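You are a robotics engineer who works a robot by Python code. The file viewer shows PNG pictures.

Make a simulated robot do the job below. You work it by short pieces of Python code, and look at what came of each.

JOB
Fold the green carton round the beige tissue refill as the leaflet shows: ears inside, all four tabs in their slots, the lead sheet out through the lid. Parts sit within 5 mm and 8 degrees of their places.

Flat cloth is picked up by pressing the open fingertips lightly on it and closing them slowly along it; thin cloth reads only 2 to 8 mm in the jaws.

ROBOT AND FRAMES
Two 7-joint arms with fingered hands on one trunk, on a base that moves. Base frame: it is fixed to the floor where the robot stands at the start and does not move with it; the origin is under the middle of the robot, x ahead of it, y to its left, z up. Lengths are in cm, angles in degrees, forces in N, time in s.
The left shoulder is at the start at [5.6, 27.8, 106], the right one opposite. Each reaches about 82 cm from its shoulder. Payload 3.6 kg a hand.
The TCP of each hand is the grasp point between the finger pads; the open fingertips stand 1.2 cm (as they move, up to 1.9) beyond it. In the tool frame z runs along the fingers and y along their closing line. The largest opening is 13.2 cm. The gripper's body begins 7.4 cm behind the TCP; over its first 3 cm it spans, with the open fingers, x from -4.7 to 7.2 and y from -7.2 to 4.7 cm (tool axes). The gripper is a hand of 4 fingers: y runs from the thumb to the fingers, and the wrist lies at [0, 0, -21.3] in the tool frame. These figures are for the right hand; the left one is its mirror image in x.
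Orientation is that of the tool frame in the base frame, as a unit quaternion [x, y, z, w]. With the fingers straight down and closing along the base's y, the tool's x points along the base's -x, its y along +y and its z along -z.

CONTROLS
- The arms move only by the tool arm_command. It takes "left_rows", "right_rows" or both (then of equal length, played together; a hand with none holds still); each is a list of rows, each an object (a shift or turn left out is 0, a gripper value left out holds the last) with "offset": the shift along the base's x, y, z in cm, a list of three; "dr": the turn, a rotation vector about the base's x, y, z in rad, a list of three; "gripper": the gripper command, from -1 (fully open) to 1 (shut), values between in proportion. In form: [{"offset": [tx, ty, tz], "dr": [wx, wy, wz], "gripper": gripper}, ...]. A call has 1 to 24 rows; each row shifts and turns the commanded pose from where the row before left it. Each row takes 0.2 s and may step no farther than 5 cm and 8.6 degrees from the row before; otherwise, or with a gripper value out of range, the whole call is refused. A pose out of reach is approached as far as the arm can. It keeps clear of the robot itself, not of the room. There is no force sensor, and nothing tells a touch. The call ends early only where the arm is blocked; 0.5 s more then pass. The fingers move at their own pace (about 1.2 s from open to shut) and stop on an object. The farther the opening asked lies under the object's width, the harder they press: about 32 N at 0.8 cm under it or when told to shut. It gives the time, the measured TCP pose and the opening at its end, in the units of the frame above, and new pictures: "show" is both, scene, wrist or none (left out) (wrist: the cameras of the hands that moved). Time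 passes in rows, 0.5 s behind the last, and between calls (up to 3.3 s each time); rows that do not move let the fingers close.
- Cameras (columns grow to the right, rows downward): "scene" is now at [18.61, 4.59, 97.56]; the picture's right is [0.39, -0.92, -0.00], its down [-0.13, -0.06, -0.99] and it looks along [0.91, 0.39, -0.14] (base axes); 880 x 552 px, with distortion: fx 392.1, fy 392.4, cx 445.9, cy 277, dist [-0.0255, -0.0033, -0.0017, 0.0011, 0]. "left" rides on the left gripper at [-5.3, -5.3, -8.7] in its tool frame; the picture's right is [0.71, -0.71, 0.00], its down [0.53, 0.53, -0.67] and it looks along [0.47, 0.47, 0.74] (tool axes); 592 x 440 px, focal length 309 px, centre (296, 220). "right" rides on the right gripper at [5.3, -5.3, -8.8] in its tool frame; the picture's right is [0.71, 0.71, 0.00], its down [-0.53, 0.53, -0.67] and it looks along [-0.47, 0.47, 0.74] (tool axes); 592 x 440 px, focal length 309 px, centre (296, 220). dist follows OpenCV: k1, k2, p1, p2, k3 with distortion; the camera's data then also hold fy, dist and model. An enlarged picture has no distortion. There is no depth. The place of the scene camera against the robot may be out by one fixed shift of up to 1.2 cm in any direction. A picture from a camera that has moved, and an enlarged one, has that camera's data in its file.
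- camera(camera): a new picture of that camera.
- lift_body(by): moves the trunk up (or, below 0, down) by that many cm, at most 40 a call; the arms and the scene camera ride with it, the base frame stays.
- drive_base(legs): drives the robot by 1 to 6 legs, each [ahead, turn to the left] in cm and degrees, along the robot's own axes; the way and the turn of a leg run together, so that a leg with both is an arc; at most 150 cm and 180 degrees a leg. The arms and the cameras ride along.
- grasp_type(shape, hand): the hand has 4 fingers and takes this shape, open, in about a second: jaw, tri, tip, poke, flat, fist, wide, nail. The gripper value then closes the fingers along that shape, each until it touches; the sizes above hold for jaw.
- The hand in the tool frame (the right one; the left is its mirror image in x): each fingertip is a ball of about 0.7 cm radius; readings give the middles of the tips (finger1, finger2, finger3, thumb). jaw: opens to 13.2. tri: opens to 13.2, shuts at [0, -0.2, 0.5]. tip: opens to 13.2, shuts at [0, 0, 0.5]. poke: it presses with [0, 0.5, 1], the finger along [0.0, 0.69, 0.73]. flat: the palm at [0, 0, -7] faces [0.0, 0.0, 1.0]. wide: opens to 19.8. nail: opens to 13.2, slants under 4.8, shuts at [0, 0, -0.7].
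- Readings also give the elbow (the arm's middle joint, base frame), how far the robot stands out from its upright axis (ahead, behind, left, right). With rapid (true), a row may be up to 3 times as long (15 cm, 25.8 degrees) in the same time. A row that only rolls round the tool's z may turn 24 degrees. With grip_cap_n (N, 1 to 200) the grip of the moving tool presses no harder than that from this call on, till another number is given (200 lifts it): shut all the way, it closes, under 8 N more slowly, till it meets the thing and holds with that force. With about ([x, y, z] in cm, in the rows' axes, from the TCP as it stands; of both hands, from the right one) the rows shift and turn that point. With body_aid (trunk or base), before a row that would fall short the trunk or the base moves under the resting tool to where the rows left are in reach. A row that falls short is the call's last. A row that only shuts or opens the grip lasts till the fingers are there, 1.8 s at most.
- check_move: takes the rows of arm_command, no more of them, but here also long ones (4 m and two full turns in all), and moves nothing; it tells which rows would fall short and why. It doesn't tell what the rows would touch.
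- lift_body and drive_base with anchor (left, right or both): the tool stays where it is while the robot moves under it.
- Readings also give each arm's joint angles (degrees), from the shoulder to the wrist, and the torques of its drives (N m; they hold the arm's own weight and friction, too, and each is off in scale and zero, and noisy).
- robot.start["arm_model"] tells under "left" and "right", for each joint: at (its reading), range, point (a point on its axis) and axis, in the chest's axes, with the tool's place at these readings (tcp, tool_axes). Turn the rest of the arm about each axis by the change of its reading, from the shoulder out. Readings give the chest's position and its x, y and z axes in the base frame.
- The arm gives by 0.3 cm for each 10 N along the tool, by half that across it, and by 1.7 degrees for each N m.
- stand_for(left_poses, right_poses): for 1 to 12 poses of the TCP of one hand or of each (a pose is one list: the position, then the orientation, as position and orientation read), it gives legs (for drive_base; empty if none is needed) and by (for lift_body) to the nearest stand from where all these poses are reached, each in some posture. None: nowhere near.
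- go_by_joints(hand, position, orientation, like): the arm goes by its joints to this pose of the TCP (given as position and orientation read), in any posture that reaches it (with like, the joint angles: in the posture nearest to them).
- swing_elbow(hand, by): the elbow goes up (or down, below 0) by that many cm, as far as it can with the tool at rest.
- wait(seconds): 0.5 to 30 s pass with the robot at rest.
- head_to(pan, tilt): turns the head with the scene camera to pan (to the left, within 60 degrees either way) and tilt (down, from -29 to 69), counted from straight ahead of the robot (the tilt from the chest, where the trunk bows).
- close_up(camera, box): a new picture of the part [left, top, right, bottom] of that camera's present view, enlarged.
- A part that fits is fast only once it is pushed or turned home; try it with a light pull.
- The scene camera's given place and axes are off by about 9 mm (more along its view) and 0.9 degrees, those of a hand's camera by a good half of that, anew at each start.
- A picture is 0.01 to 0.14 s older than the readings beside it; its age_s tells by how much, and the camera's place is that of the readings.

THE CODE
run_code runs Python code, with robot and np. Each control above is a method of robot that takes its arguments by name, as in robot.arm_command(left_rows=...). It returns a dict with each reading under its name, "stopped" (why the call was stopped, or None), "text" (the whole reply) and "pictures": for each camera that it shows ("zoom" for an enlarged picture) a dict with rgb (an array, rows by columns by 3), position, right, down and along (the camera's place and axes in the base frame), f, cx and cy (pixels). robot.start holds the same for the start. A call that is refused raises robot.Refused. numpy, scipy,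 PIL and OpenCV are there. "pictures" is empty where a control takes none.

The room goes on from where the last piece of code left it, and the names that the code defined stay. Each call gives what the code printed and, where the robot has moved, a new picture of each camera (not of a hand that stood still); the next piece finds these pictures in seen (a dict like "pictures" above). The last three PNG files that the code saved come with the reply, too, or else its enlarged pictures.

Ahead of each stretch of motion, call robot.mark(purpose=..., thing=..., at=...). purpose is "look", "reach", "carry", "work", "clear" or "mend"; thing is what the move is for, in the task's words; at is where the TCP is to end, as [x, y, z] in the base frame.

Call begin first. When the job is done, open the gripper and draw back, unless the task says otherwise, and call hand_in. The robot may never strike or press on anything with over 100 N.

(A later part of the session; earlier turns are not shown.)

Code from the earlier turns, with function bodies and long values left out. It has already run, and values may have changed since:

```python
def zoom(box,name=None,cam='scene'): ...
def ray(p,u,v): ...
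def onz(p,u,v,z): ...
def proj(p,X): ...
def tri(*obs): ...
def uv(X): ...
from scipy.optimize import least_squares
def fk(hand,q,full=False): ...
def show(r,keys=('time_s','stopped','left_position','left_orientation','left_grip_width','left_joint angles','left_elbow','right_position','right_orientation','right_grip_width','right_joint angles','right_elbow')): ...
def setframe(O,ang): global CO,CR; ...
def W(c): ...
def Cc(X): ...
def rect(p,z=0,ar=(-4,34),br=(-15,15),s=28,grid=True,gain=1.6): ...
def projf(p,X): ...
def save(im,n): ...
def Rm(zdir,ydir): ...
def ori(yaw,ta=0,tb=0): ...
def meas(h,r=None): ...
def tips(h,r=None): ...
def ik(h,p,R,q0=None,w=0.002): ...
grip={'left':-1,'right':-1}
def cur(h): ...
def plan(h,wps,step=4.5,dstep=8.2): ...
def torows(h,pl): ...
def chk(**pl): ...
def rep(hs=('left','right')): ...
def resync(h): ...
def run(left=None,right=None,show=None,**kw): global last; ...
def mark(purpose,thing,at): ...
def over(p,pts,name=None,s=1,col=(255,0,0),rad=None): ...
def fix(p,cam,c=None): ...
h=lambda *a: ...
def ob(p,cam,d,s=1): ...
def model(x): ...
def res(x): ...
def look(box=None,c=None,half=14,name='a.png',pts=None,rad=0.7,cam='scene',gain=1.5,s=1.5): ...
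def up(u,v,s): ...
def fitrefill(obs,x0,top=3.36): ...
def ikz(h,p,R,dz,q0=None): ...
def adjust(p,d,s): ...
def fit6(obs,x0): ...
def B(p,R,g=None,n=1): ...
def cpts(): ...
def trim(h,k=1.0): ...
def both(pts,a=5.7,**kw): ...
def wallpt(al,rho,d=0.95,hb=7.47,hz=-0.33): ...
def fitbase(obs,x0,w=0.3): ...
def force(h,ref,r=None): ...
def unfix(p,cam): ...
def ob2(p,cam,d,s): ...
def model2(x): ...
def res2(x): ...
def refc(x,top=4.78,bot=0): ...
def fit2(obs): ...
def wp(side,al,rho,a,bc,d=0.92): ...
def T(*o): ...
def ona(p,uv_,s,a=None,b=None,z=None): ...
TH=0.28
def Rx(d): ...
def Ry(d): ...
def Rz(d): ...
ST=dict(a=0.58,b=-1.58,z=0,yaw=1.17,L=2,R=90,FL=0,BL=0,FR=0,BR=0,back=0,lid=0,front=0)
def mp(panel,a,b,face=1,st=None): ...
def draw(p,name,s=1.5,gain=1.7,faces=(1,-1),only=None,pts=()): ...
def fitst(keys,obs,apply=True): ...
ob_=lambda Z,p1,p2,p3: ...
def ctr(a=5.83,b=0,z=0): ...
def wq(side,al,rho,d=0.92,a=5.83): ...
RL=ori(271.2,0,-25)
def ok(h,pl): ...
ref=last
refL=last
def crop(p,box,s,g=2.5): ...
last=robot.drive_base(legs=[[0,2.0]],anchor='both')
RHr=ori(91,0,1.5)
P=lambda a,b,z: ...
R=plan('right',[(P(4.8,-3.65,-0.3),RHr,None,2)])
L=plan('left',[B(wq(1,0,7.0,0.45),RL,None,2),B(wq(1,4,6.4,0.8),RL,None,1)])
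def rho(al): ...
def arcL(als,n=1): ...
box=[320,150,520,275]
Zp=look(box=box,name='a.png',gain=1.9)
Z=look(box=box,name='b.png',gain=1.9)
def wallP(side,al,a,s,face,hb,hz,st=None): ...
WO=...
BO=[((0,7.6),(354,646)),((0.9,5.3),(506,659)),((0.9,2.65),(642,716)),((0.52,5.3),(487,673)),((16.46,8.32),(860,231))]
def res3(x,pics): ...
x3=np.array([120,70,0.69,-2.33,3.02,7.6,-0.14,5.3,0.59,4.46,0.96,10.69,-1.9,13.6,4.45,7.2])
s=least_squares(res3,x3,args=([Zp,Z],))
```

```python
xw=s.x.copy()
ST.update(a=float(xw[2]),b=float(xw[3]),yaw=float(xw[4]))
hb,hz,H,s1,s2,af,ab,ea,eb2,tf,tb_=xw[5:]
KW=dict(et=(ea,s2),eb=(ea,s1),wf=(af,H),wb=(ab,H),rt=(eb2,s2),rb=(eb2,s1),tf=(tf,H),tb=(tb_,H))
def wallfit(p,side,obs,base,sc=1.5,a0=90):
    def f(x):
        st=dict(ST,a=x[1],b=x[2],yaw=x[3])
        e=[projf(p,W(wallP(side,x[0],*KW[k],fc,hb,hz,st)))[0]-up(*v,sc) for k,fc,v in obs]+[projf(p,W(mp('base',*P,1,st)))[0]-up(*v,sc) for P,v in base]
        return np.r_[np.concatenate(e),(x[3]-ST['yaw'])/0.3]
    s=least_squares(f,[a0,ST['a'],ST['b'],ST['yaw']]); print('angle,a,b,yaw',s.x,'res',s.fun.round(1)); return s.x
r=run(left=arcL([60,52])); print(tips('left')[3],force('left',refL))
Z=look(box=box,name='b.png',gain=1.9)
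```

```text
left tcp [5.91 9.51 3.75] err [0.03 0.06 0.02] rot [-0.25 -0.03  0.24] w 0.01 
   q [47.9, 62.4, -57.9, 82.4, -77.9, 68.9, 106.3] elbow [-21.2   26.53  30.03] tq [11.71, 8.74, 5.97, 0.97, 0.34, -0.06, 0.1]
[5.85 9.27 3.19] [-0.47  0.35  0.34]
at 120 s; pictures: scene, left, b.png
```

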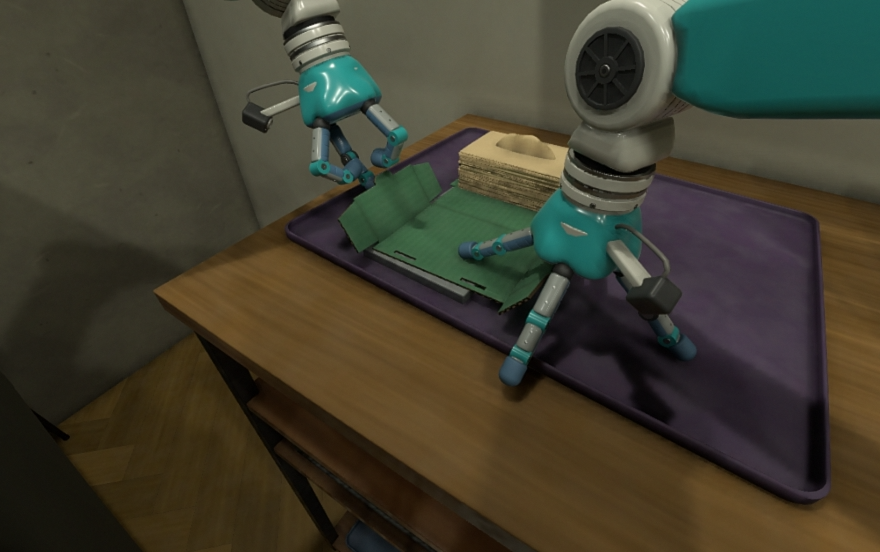

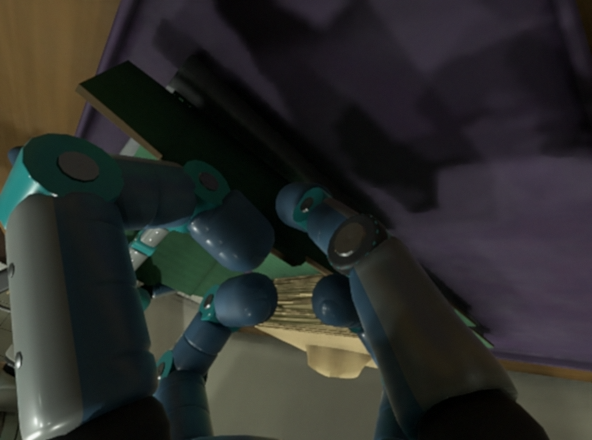

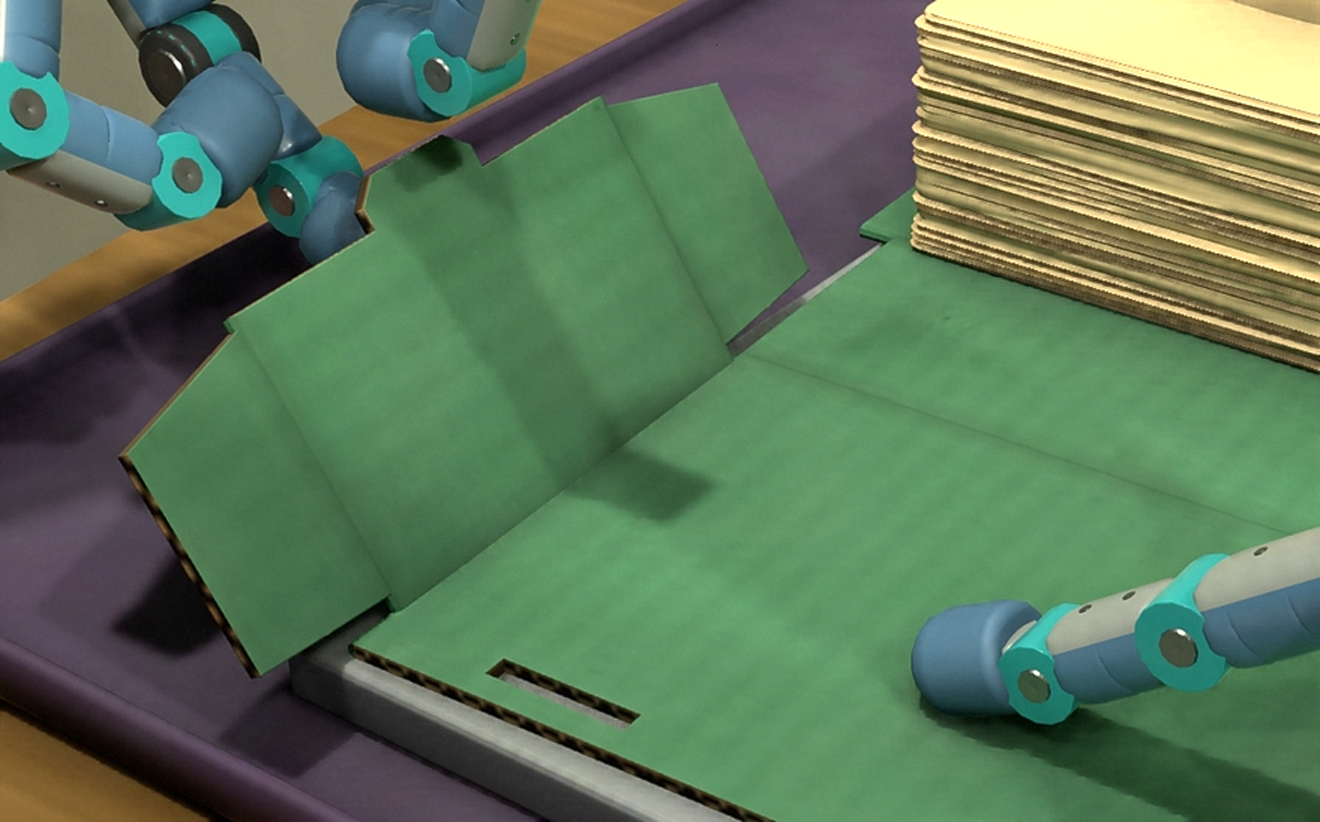

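```python
BO=[((0,7.6),(352,646)),((0.9,5.3),(505,659)),((0.9,2.65),(641,716)),((16.46,8.32),(860,231))]
wallfit(Z,1,[('et',1,(129,459)),('eb',1,(259,677)),('wf',1,(229,320)),('wb',1,(600,98)),('rt',1,(717,83)),('tb',1,(483,167))],BO,a0=60)
ZL=look(box=[200,120,400,290],cam='left',name='c.png',s=1.5,rad=None,gain=4)
```

```text
angle,a,b,yaw [58.54  0.66 -2.47  3.06] res [-0.6 -0.9  0.8  0.4  0.8 -0.9 -0.4 -1.8  0.2  1.4 -1.1 -0.2  1.8 -1.1
 -0.9  2.4 -0.7  1.4  0.1 -1.6  0.1]
at 120 s; pictures: c.png
```

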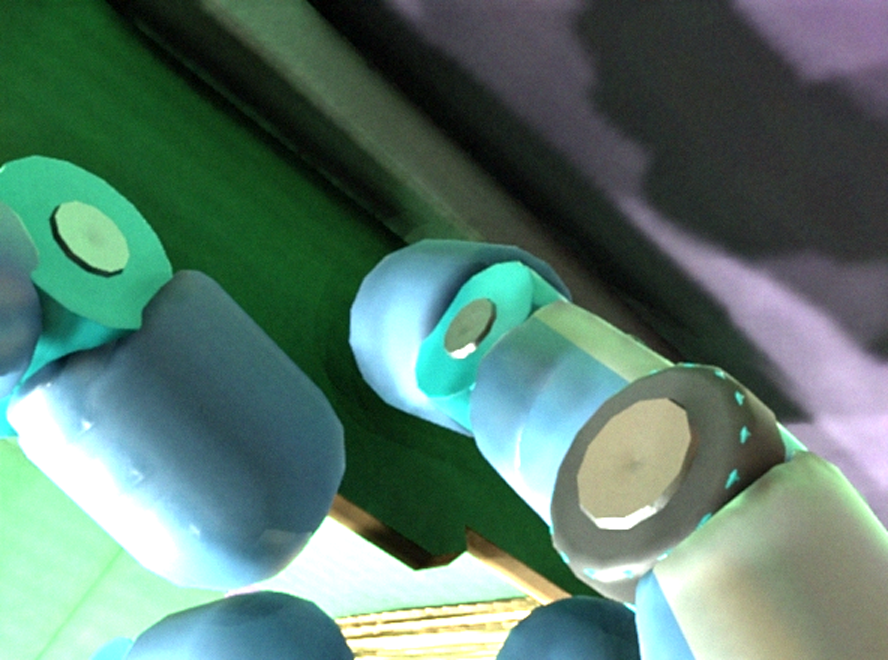

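```python
r=run(left=arcL([64,78,92,106,120,132,142])); t0=last['time_s']; print(tips('left')[3],force('left',refL))
Zp=look(box=box,name='a.png',gain=1.9)
last=robot.wait(seconds=6); t1=last['time_s']
r=run(left=arcL([128,112,96,82,70,64])); print(tips('left')[3],force('left',refL),t0,t1,last['time_s'])
Z=look(box=box,name='b.png',gain=1.9)
```

```text
left tcp [6.16 2.95 3.51] err [-0.07 -0.04 -0.05] rot [-0.14 -0.    0.23] w 0.01 
   q [50.4, 57.6, -60.3, 87.4, -82.8, 66.4, 116.8] elbow [-19.1   24.68  29.3 ] tq [11.79, 6.6, 5.76, 1.57, 0.55, -0.18, 0.13]
[6.12 2.61 3.06] [-0.53  2.7   1.72]
left tcp [5.84 8.65 4.44] err [-0.09  0.05  0.13] rot [-0.28  0.08  0.21] w 0.01 
   q [48.6, 62.4, -58.0, 83.8, -78.2, 69.0, 108.1] elbow [-21.13  26.3   30.5 ] tq [11.76, 8.51, 5.98, 1.41, 0.32, -0.07, 0.1]
[5.81 8.4  3.94] [-0.48  0.72  0.64] 122.0 128.0 129.6
at 130 s; pictures: scene, left, a.png, b.png
```

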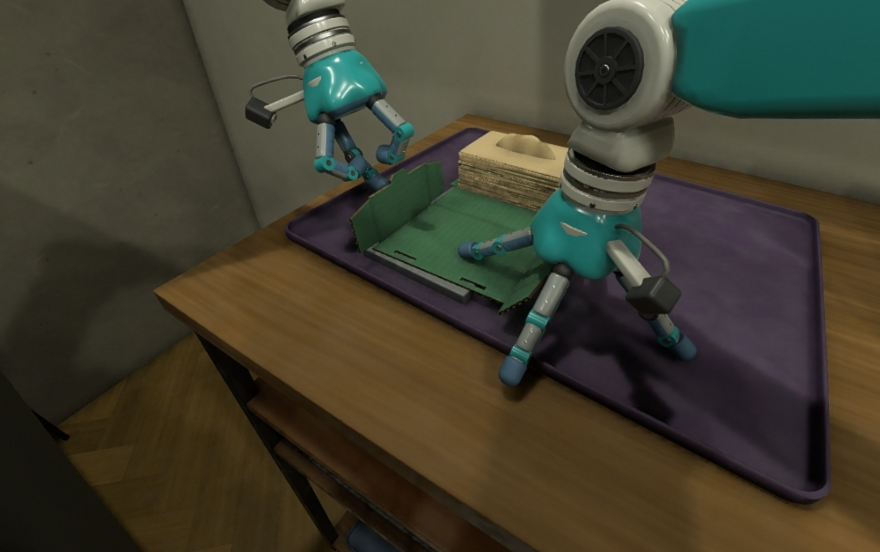

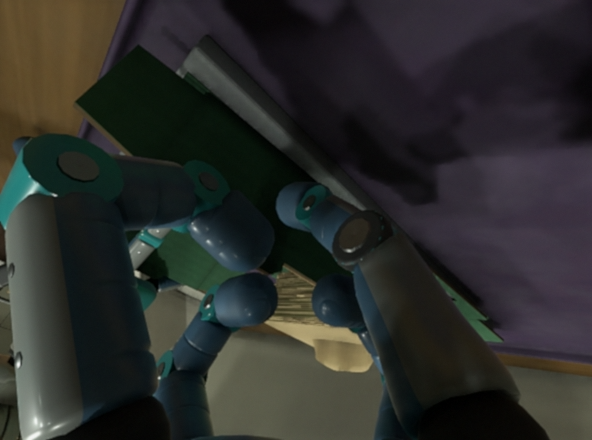

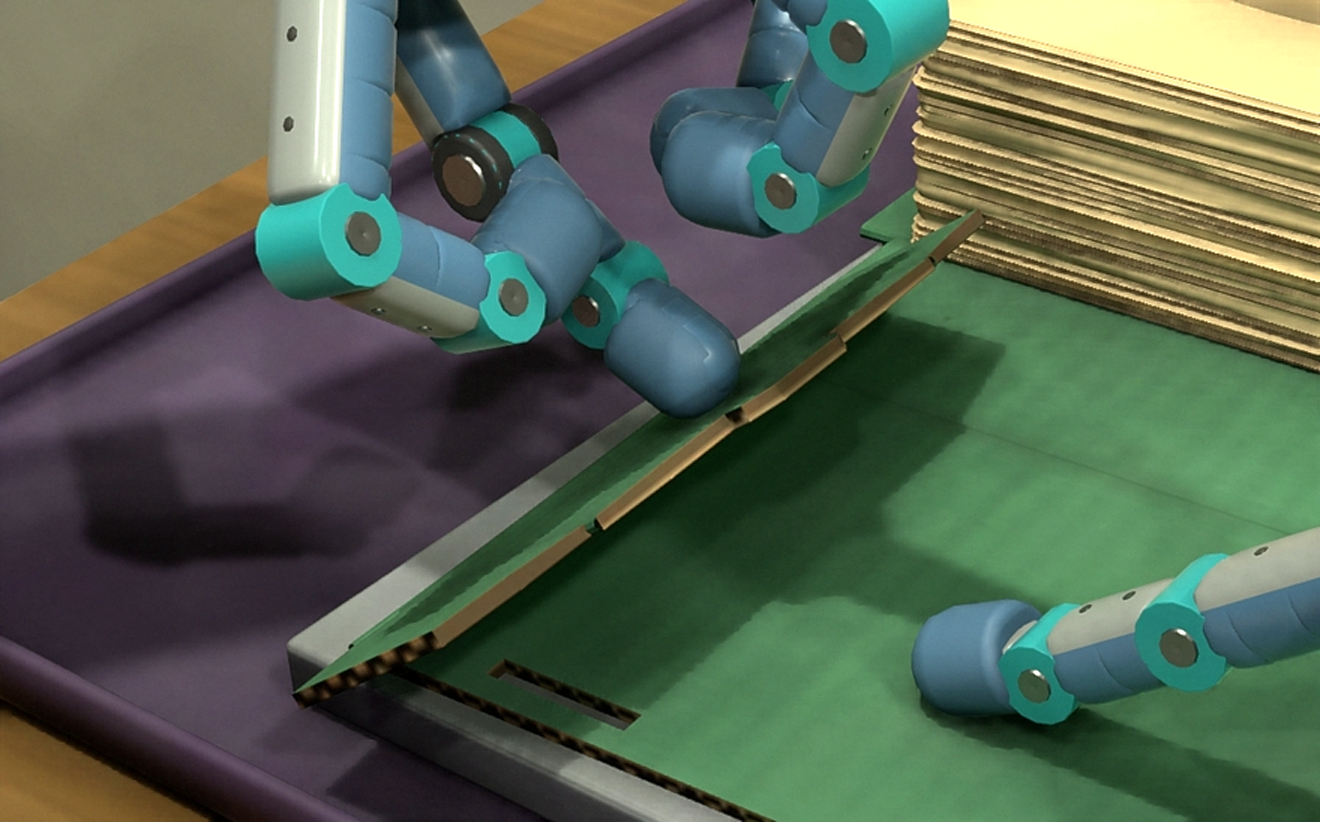

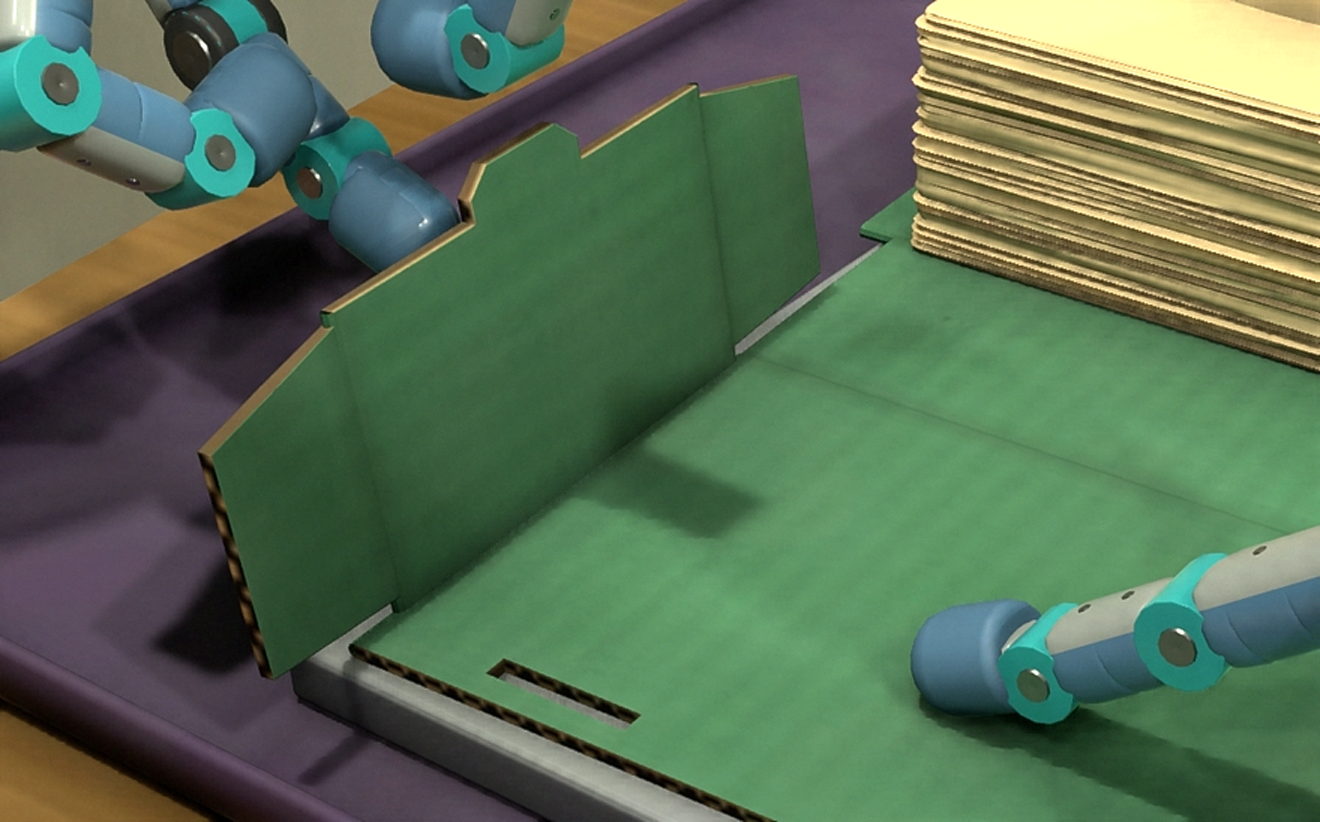

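```python
wallfit(Zp,1,[('et',1,(437,649)),('et',-1,(430,631)),('eb',-1,(292,694)),('wf',1,(603,531)),('wb',1,(935,267))],BO[1:],a0=140)
wallfit(Z,1,[('et',1,(212,459)),('et',-1,(198,453)),('eb',1,(274,680)),('wf',1,(331,313)),('wb',1,(698,86)),('rt',1,(797,76)),('tb',1,(581,159))],BO,a0=80)
```

```text
angle,a,b,yaw [141.1    0.66  -2.43   2.96] res [ 2.5 -1.8 -0.2 -0.7  0.4  1.2 -0.6  0.1  0.4  0.9 -1.5  1.6 -1.5  0.6
  0.3 -2.  -0.3]
angle,a,b,yaw [82.49  0.68 -2.44  3.02] res [ 0.  -0.5  0.1  1.2 -0.2  0.1  0.2  0.8 -0.4 -0.6  0.1  0.8 -0.2 -0.6
  1.8 -1.9 -0.9  1.6 -0.8  0.6  0.3 -2.1 -0.1]
at 130 s; pictures: none, as the robot has not moved
```

```python
r=run(left=arcL([82,98,114,130,142])); t0=last['time_s']; print(tips('left')[3])
Zp=look(box=box,name='a.png',gain=1.9)
last=robot.wait(seconds=5); t1=last['time_s']
r=run(left=arcL([128,112,96,84,76])); print(t0,t1,last['time_s'])
Z=look(box=box,name='b.png',gain=1.9)
```

```text
left tcp [6.13 3.05 3.47] err [-0.1   0.07 -0.09] rot [-0.22 -0.14  0.26] w 0.01 
   q [50.4, 57.6, -60.4, 87.3, -82.8, 66.4, 116.8] elbow [-19.22  24.86  29.12] tq [11.57, 6.87, 5.85, 1.84, 0.55, -0.06, 0.06]
[6.1  2.8  2.97]
left tcp [5.94 7.63 4.6 ] err [-0.04 -0.05 -0.1 ] rot [-0.38  0.05  0.22] w 0.01 
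   q [49.1, 62.1, -58.2, 85.1, -78.7, 68.9, 110.0] elbow [-20.66  26.34  30.37] tq [12.08, 8.14, 6.35, 0.91, 0.37, -0.07, 0.1]
131.0 136.0 137.3
at 137 s; pictures: scene, left, a.png, b.png
```

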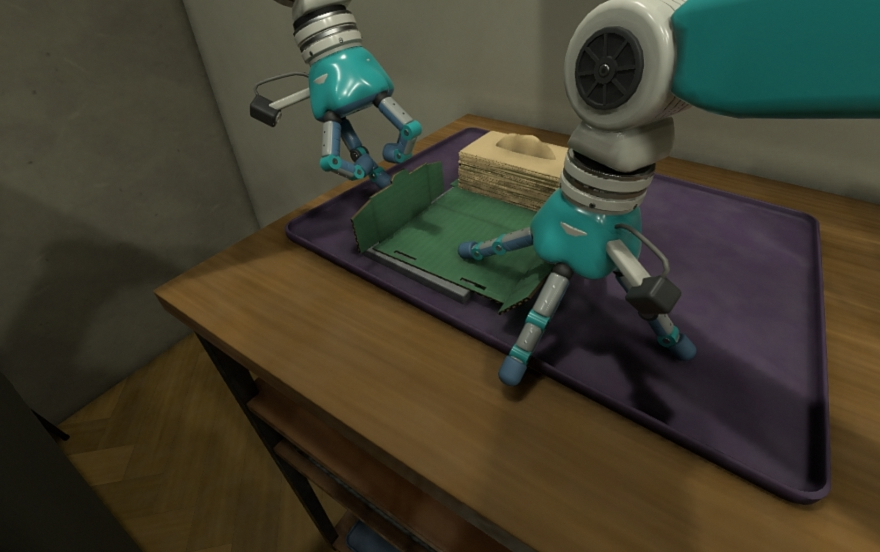

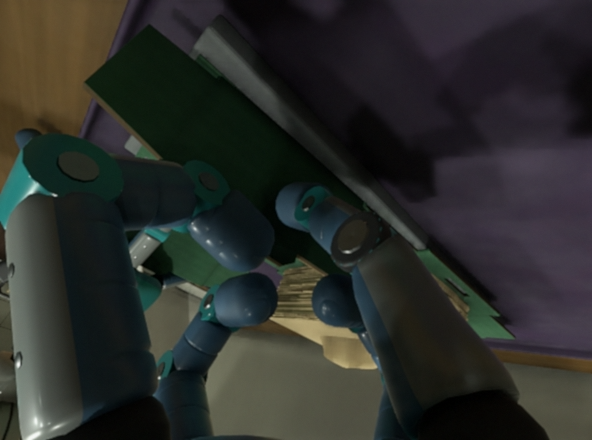

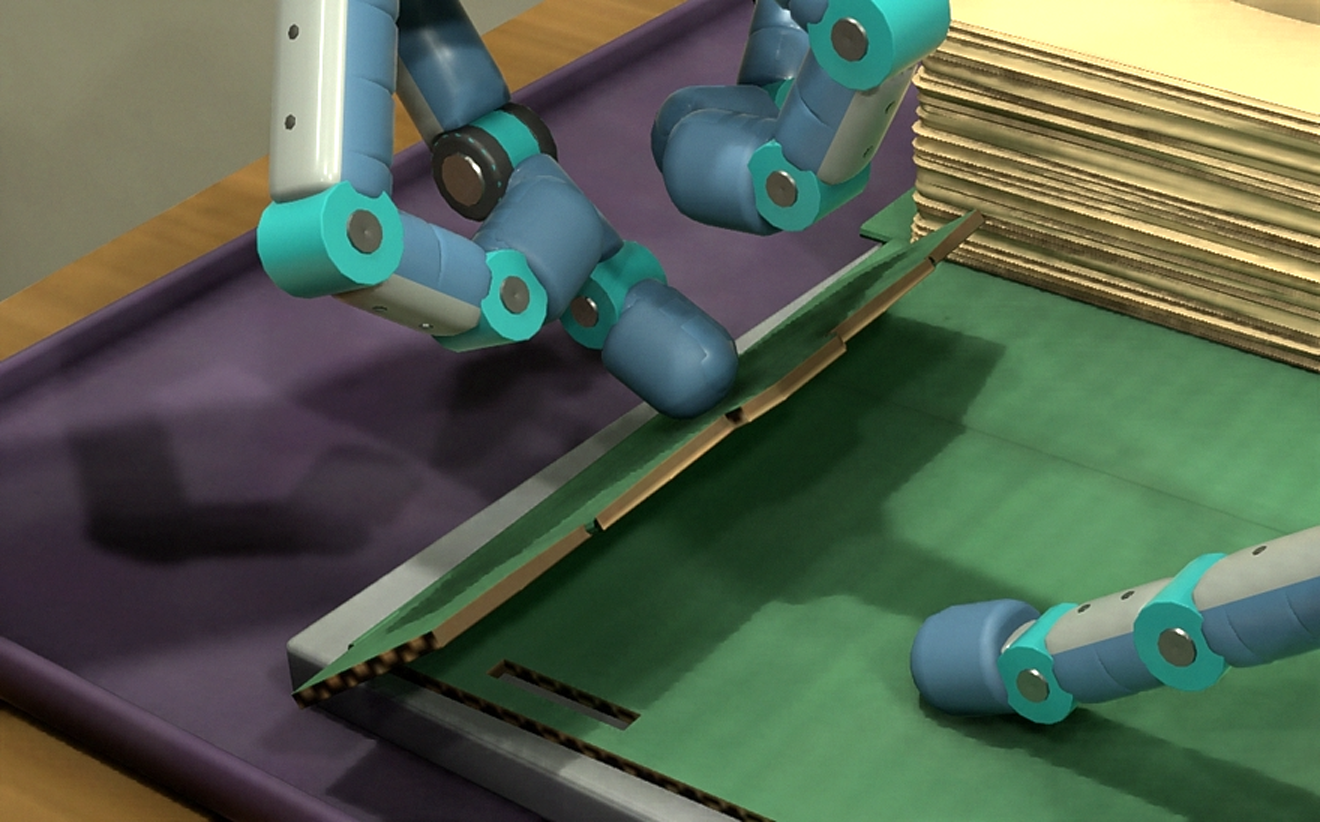

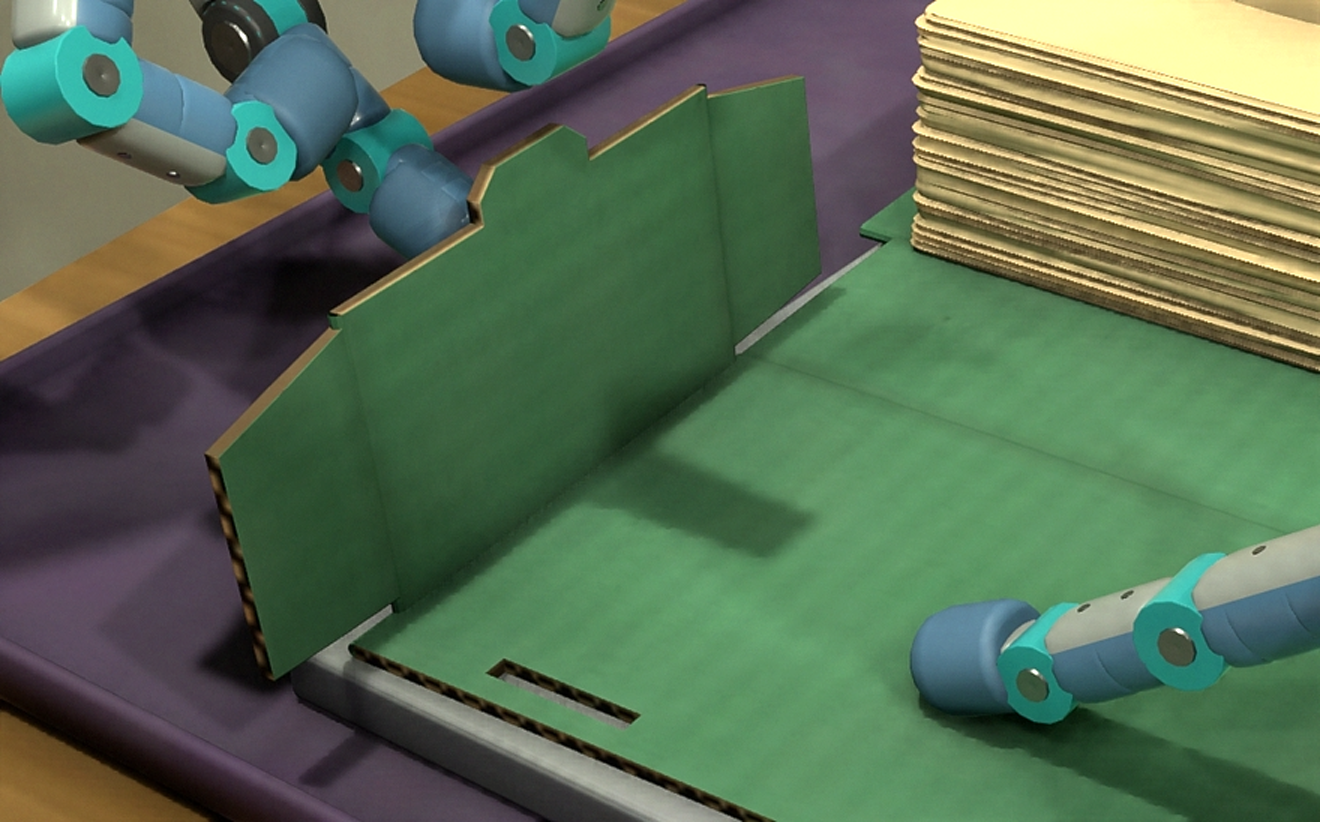

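```python
wallfit(Z,1,[('et',1,(219,461)),('et',-1,(205,454)),('eb',1,(275,681)),('wf',1,(340,315)),('wb',1,(706,87)),('rt',1,(804,77)),('tb',1,(590,161))],BO,a0=80)
def rho(al): return float(np.interp(al,[50,70,85,100,120,140,155],[5.05,4.8,4.65,4.5,4.3,4.1,3.95]))
r=run(left=arcL([86,102,118,132,143,150])); t0=last['time_s']; print(tips('left')[3])
Zp=look(box=box,name='a.png',gain=1.9)
last=robot.wait(seconds=4); t1=last['time_s']
r=run(left=arcL([136,120,104,90,80])); print(t0,t1,last['time_s'])
Z=look(box=box,name='b.png',gain=1.9)
```

```text
angle,a,b,yaw [84.33  0.68 -2.43  3.  ] res [ 0.2 -0.5  0.1  1.5 -0.2 -0.3  0.1  0.9 -0.1 -0.3 -0.1  1.  -0.5 -0.8
  1.8 -2.  -0.9  1.5 -0.8  0.6  0.4 -2.1 -0.1]
left tcp [6.2  2.97 3.29] err [-0.05  0.32  0.19] rot [-0.09 -0.08  0.39] w 0.01 
   q [50.4, 57.4, -60.5, 87.3, -83.1, 66.2, 117.1] elbow [-19.16  24.67  29.19] tq [11.48, 3.24, 4.98, 2.05, 0.77, -0.62, 0.06]
[6.17 2.63 2.84]
left tcp [6.01 7.37 4.81] err [0.01 0.01 0.01] rot [-0.35 -0.08  0.14] w 0.01 
   q [49.3, 62.0, -58.3, 85.7, -78.9, 68.8, 110.7] elbow [-20.4   26.5   30.61] tq [12.38, 7.98, 5.83, 1.07, 0.22, -0.04, 0.2]
138.9 142.9 144.4
at 144 s; pictures: scene, left, a.png, b.png
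```

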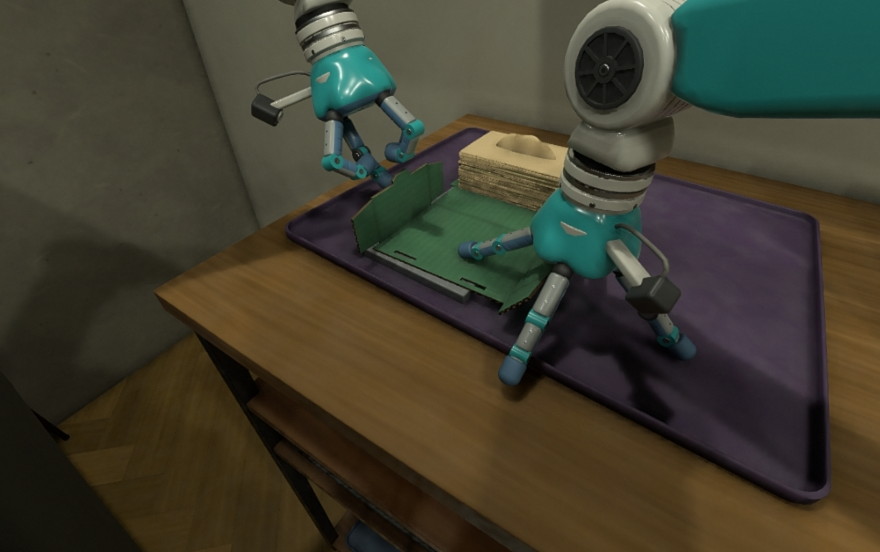

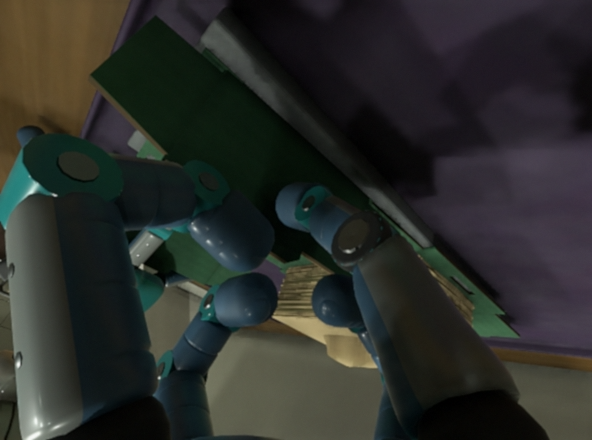

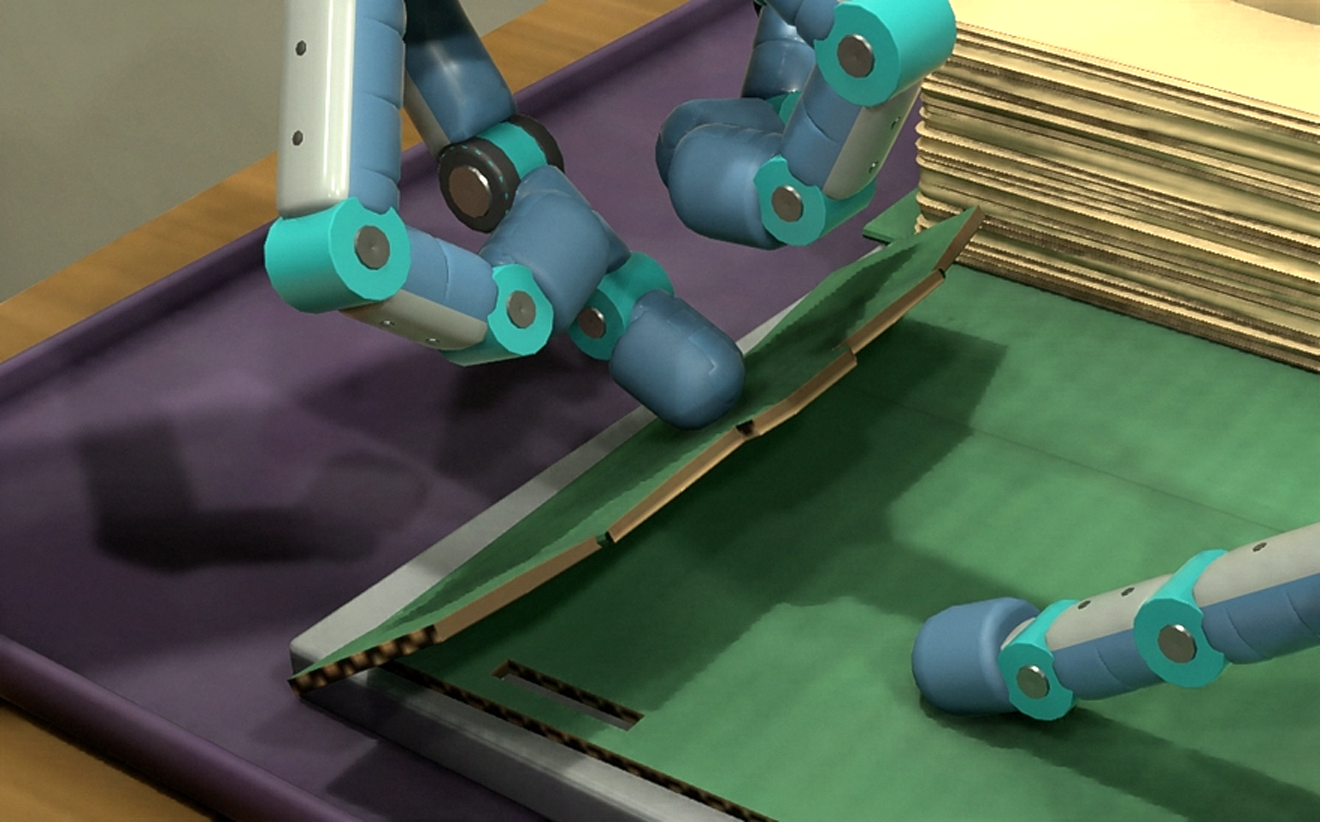

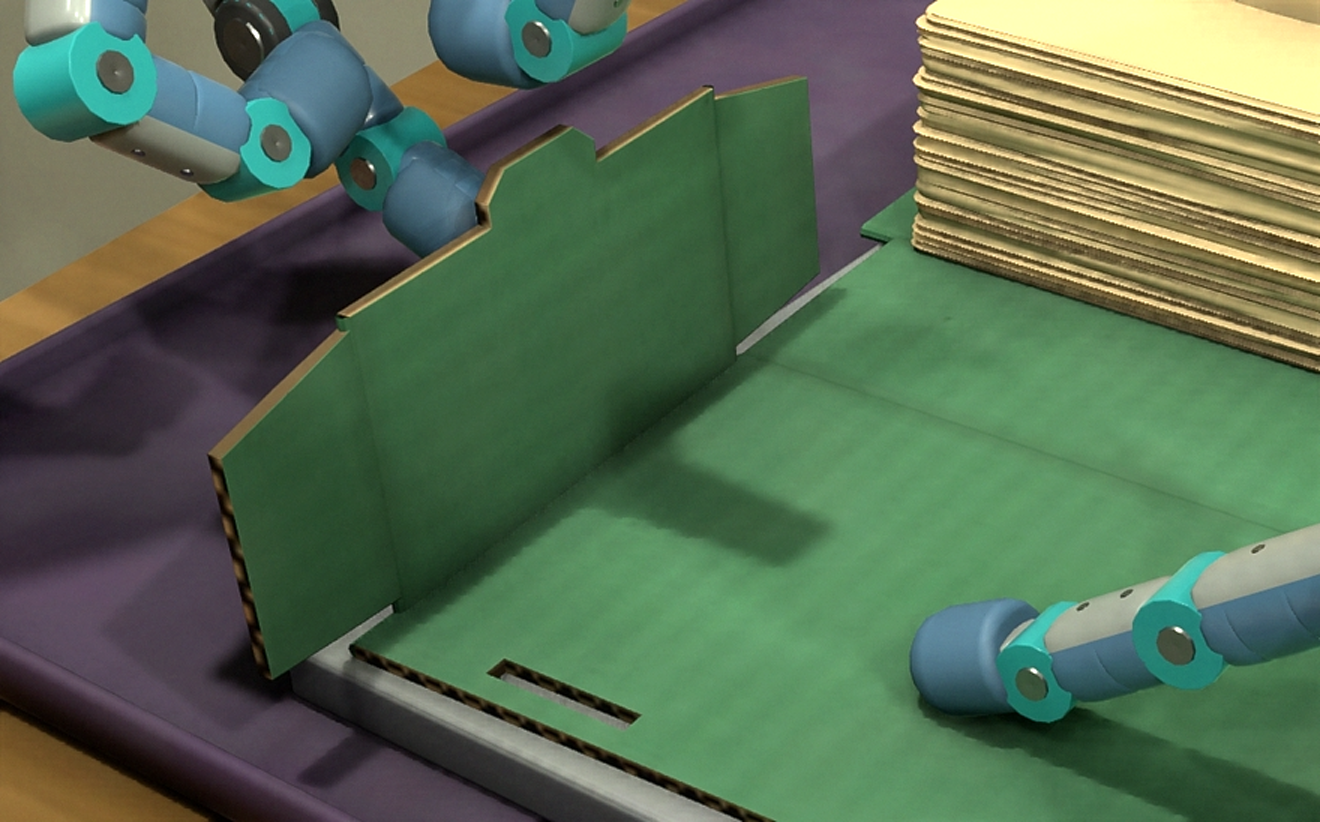

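```python
wallfit(Zp,1,[('wf',1,(614,546)),('wf',-1,(607,529)),('wb',1,(944,277)),('wb',-1,(939,266)),('tb',1,(857,357))],[((0.9,5.3),(509,660)),((0.9,2.65),(644,717)),((16.46,8.32),(863,232))],a0=140)
wallfit(Z,1,[('wf',1,(348,317)),('wb',1,(713,88)),('tb',1,(597,162)),('tf',1,(491,228))],BO,a0=80)
```

```text
angle,a,b,yaw [143.31   0.71  -2.49   3.01] res [ 2.3 -1.8  0.4 -1.2  2.5  1.6  0.6 -0.7 -9.6  4.3  0.7  0.9  1.5 -0.1
  1.6 -2.5 -0.1]
angle,a,b,yaw [85.99  0.69 -2.45  3.03] res [ 0.1  1.1  0.   0.1 -0.1 -0.3 -0.5  0.6  1.9 -2.  -0.8  1.5 -0.7  0.5
  0.2 -2.2 -0. ]
at 144 s; pictures: none, as the robot has not moved
```

```python
print(ST)
rep()
p=look(box=[250,70,680,340])
```

```text
{'a': 0.6702846123878274, 'b': -2.4505295671211162, 'z': 0, 'yaw': 3.0406297523417503, 'L': 5.784219385051779, 'R': 53.306830987280144, 'FL': 0, 'BL': 0, 'FR': -0.7611246489131474, 'BR': 0, 'back': 0, 'lid': 0, 'front': 0}
left tcp [6.01 7.37 4.81] err [0.01 0.01 0.01] rot [-0.35 -0.08  0.14] w 0.01 
   q [49.3, 62.0, -58.3, 85.7, -78.9, 68.8, 110.7] elbow [-20.4   26.5   30.61] tq [12.38, 7.98, 5.83, 1.07, 0.22, -0.04, 0.2]
right tcp [  4.96 -13.93  -2.08] err [-0.07  0.06  0.23] rot [1.45 0.03 0.13] w 19.69 
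   q [75.2, -5.4, -83.2, 45.7, 78.9, -70.5, -19.2] elbow [ -6.26 -40.2   28.33] tq [10.88, 1.27, 1.65, -0.33, -0.13, -0.61, -0.03]
at 144 s; pictures: a.png
```

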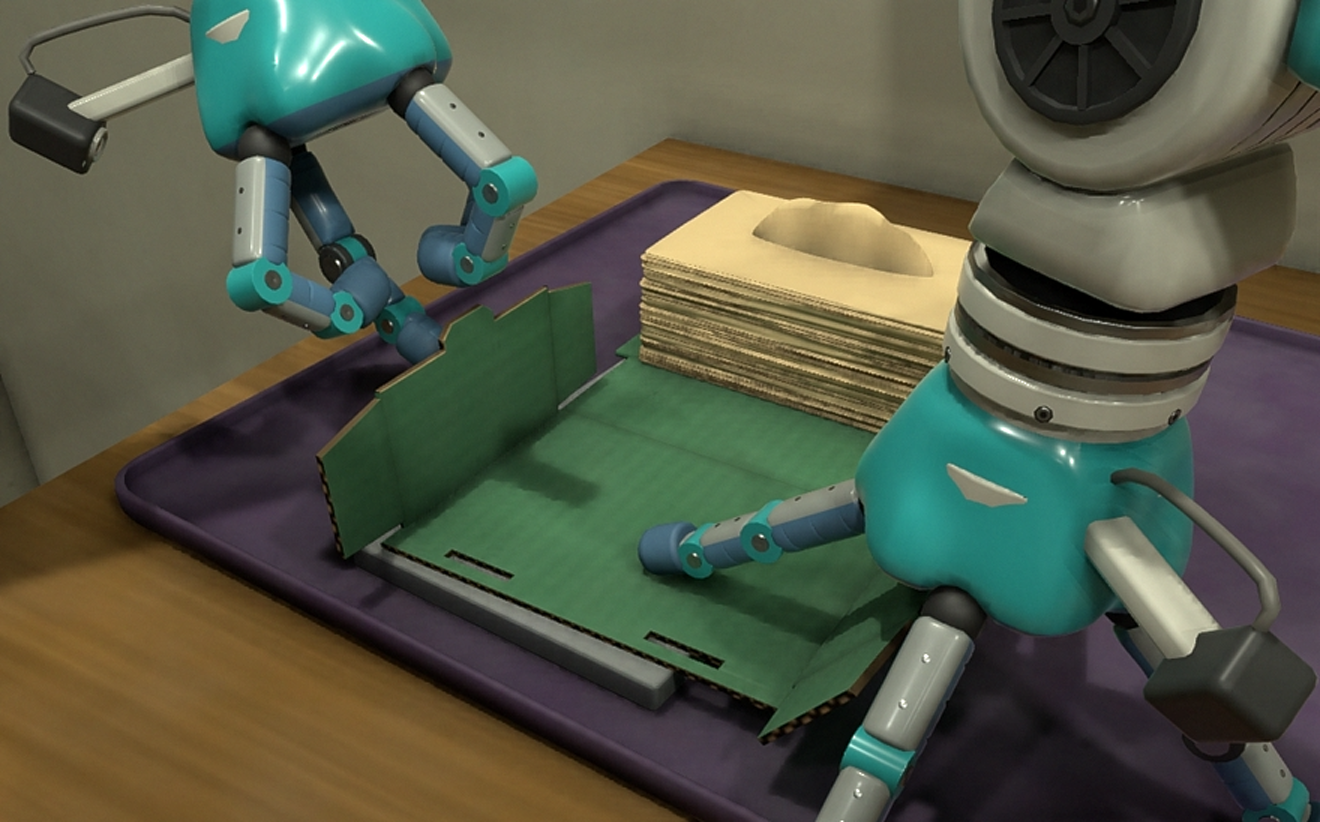

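```python
ST['L']=86.0; ST['FR']=0
YW=ST['yaw']
RLj=ori(270+YW,0,3); RRj=ori(90+YW,0,4)
def F2(p,R,g=-1,n=1,r=7.3): return (np.array(p,float)-R@np.array([0,r,0.5]),R,g,n)
pl_=plan('left',[((6.0,8.2,7.0),ori(272,0,-12),None),(F2(ctr(5.83,3.8,8.2),RLj)[0],RLj,None)])
pr_=plan('right',[((5.0,-14.0,5.0),None,None,2),(F2(ctr(5.83,-12.9,7.0),RRj)[0],RRj,None)])
print(ok('left',pl_),ok('right',pr_),len(pl_),len(pr_),grip)
test=plan('right',[((5.0,-14.0,5.0),None,None,2),F2(ctr(5.83,-12.9,7.0),RRj),F2(ctr(5.83,-12.9,3.6),RRj)]+[F2(wq(-1,al,4.5,0.6),RRj) for al in (70,90,110,130,146)])
print(ok('right',test), test[-1][0])
```

```text
OK OK 4 4 {'left': -1.0, 'right': -1.0}
OK [  7.1  -13.65   2.87]
at 144 s; pictures: scene
```

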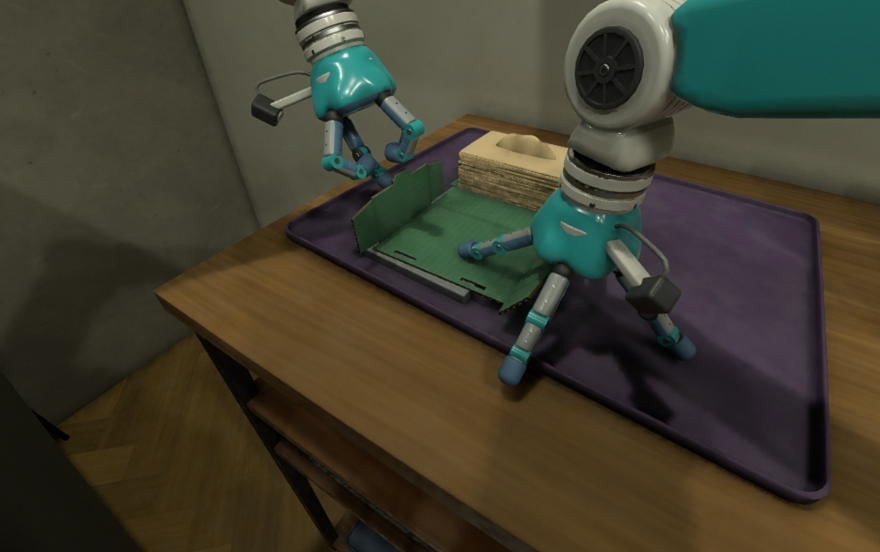

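```python
mark('reach','right end wall of the green carton',pr_[-1][0])
run(left=pl_,right=pr_,grip_cap_n=200)
last=robot.grasp_type(shape='jaw',hand='left'); last=robot.grasp_type(shape='jaw',hand='right')
rep(); print(tips('left'),tips('right'))
p=look(box=[220,40,720,352])
```

```text
left tcp [5.82 9.02 9.01] err [-0.09  0.12 -0.07] rot [ 0.22 -0.08  0.09] w 0.01 
   q [63.4, 61.4, -68.4, 96.8, -99.6, 83.5, 135.8] elbow [-16.92  24.65  35.13] tq [12.44, 5.72, 6.29, 0.11, 0.15, -0.03, 0.07]
right tcp [  7.65 -22.38   6.92] err [ 0.09 -0.05 -0.07] rot [ 0.2  -0.17 -0.05] w 19.63 
   q [78.4, 18.4, -78.4, 76.1, 81.3, -77.4, -14.8] elbow [ -1.   -51.29  33.04] tq [14.33, 3.06, 4.7, -0.3, 0.09, -0.14, 0.0]
left tcp [5.83 8.98 8.99] err [-0.08  0.08 -0.09] rot [ 0.11 -0.11  0.08] w 13.17 
   q [63.3, 61.4, -68.3, 96.8, -99.5, 83.4, 135.8] elbow [-16.92  24.65  35.13] tq [12.97, 6.47, 6.12, 0.55, 0.06, 0.07, 0.11]
right tcp [  7.67 -22.4    6.9 ] err [ 0.11 -0.07 -0.09] rot [ 0.09 -0.19 -0.17] w 13.18 
   q [78.4, 18.3, -78.4, 76.0, 81.3, -77.5, -14.8] elbow [ -1.   -51.29  33.04] tq [14.43, 3.2, 5.12, 0.12, 0.08, -0.06, -0.04]
[[-1.53  8.58  8.28]
 [ 6.18  1.66  8.09]
 [13.06  9.48  8.5 ]
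 [ 5.44 16.24  8.85]] [[  0.3  -22.74   6.42]
 [  7.31 -14.96   6.98]
 [ 15.05 -22.     6.38]
 [  8.05 -29.61   5.89]]
at 148 s; pictures: scene, right, left, a.png
```

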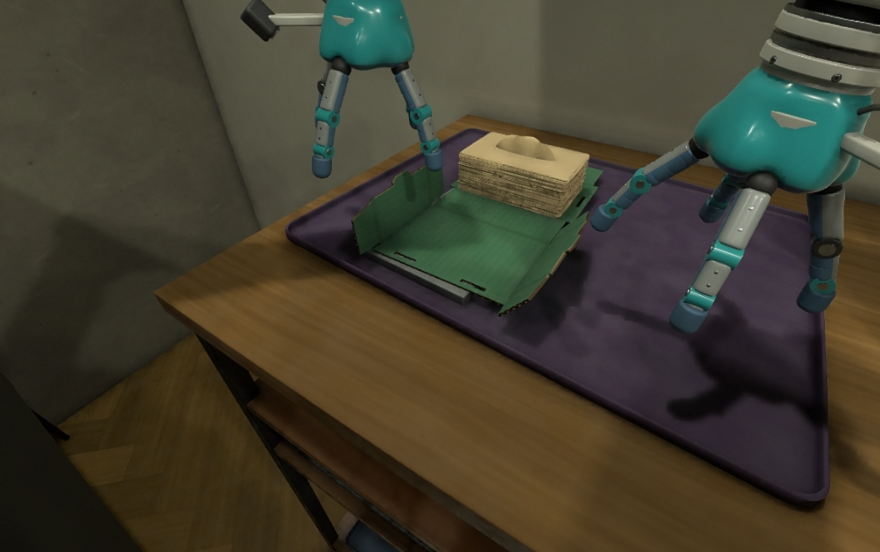

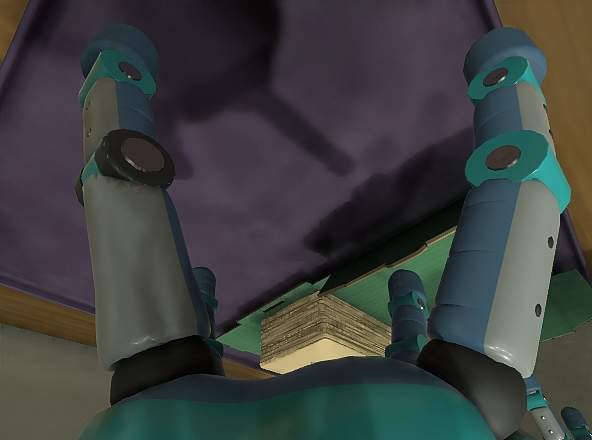

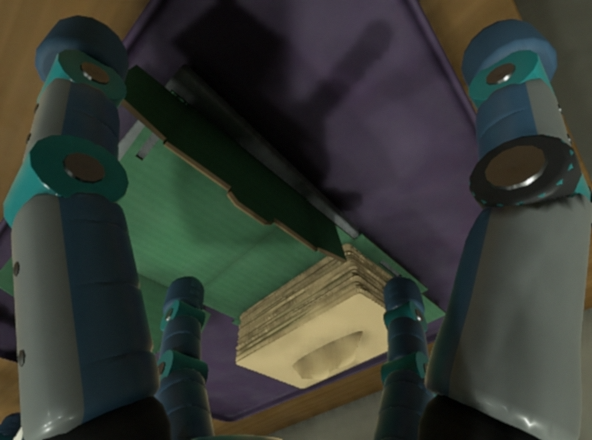

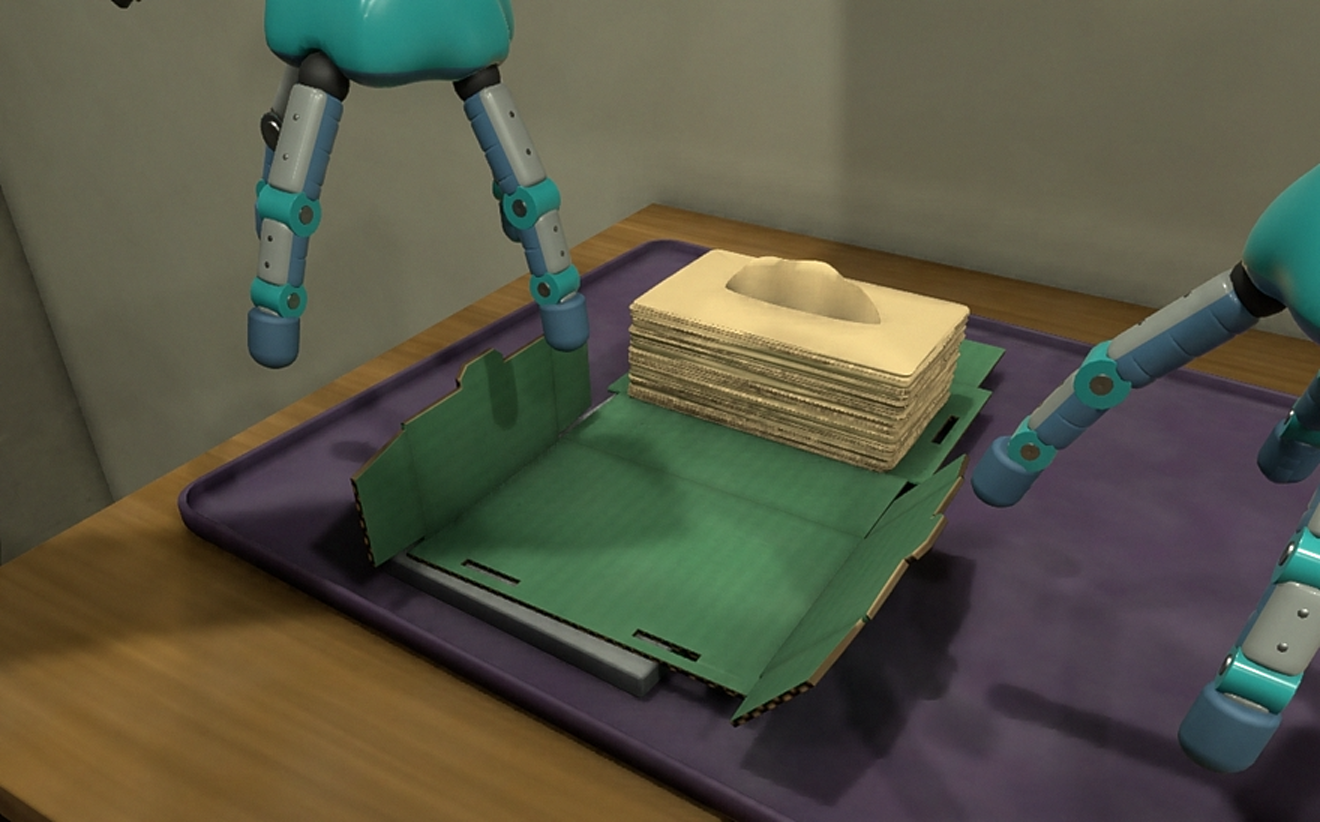

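```python
draw(p,'b.png',faces=(1,),pts=list(tips('left'))+list(tips('right')))
print(last['text'][:1500])
```

```text
time_s: 147.6
left_position: [98.1, 42.83, 96.99]
left_orientation: [0.978, -0.209, 0.008, -0.026]
left_grip_width: 13.17
left_shape: jaw
left_fingertips: [[-7.37, 0.04, 0.67], [-0.05, 7.37, 0.5], [7.25, -0.07, 0.53], [0.01, -7.25, 0.53]]
left_joint angles: [63.3, 61.4, -68.3, 96.8, -99.5, 83.4, 135.8]
left_joint torques: [12.97, 6.47, 6.12, 0.55, 0.06, 0.07, 0.11]
left_elbow: [85.05, 67.18, 123.13]
right_position: [85.37, 14.09, 94.9]
right_orientation: [0.211, 0.977, 0.034, 0.011]
right_grip_width: 13.18
right_shape: jaw
right_fingertips: [[7.38, -0.01, 0.43], [-0.01, 7.43, 0.45], [-7.39, -0.01, 0.57], [-0.01, -7.28, 0.49]]
right_joint angles: [78.4, 18.3, -78.4, 76.0, 81.3, -77.5, -14.8]
right_joint torques: [14.43, 3.2, 5.12, 0.12, 0.08, -0.06, -0.04]
right_elbow: [64.43, -7.63, 121.04]
trunk travel left (down, up): [-53.3, 14.3]
robot x, y, heading: [41.81, 30.87, -21.7]
stands out: [55.6, 25.9, 56.5, 35.4]
chest position: [42.37, 30.74, 125.86]
chest axes: [[0.929, -0.3701, -0.0065], [0.3701, 0.929, 0.0], [0.0061, -0.0024, 1.0]]
head pan, tilt: [30.0, 40.1]
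at 148 s; pictures: b.png
```

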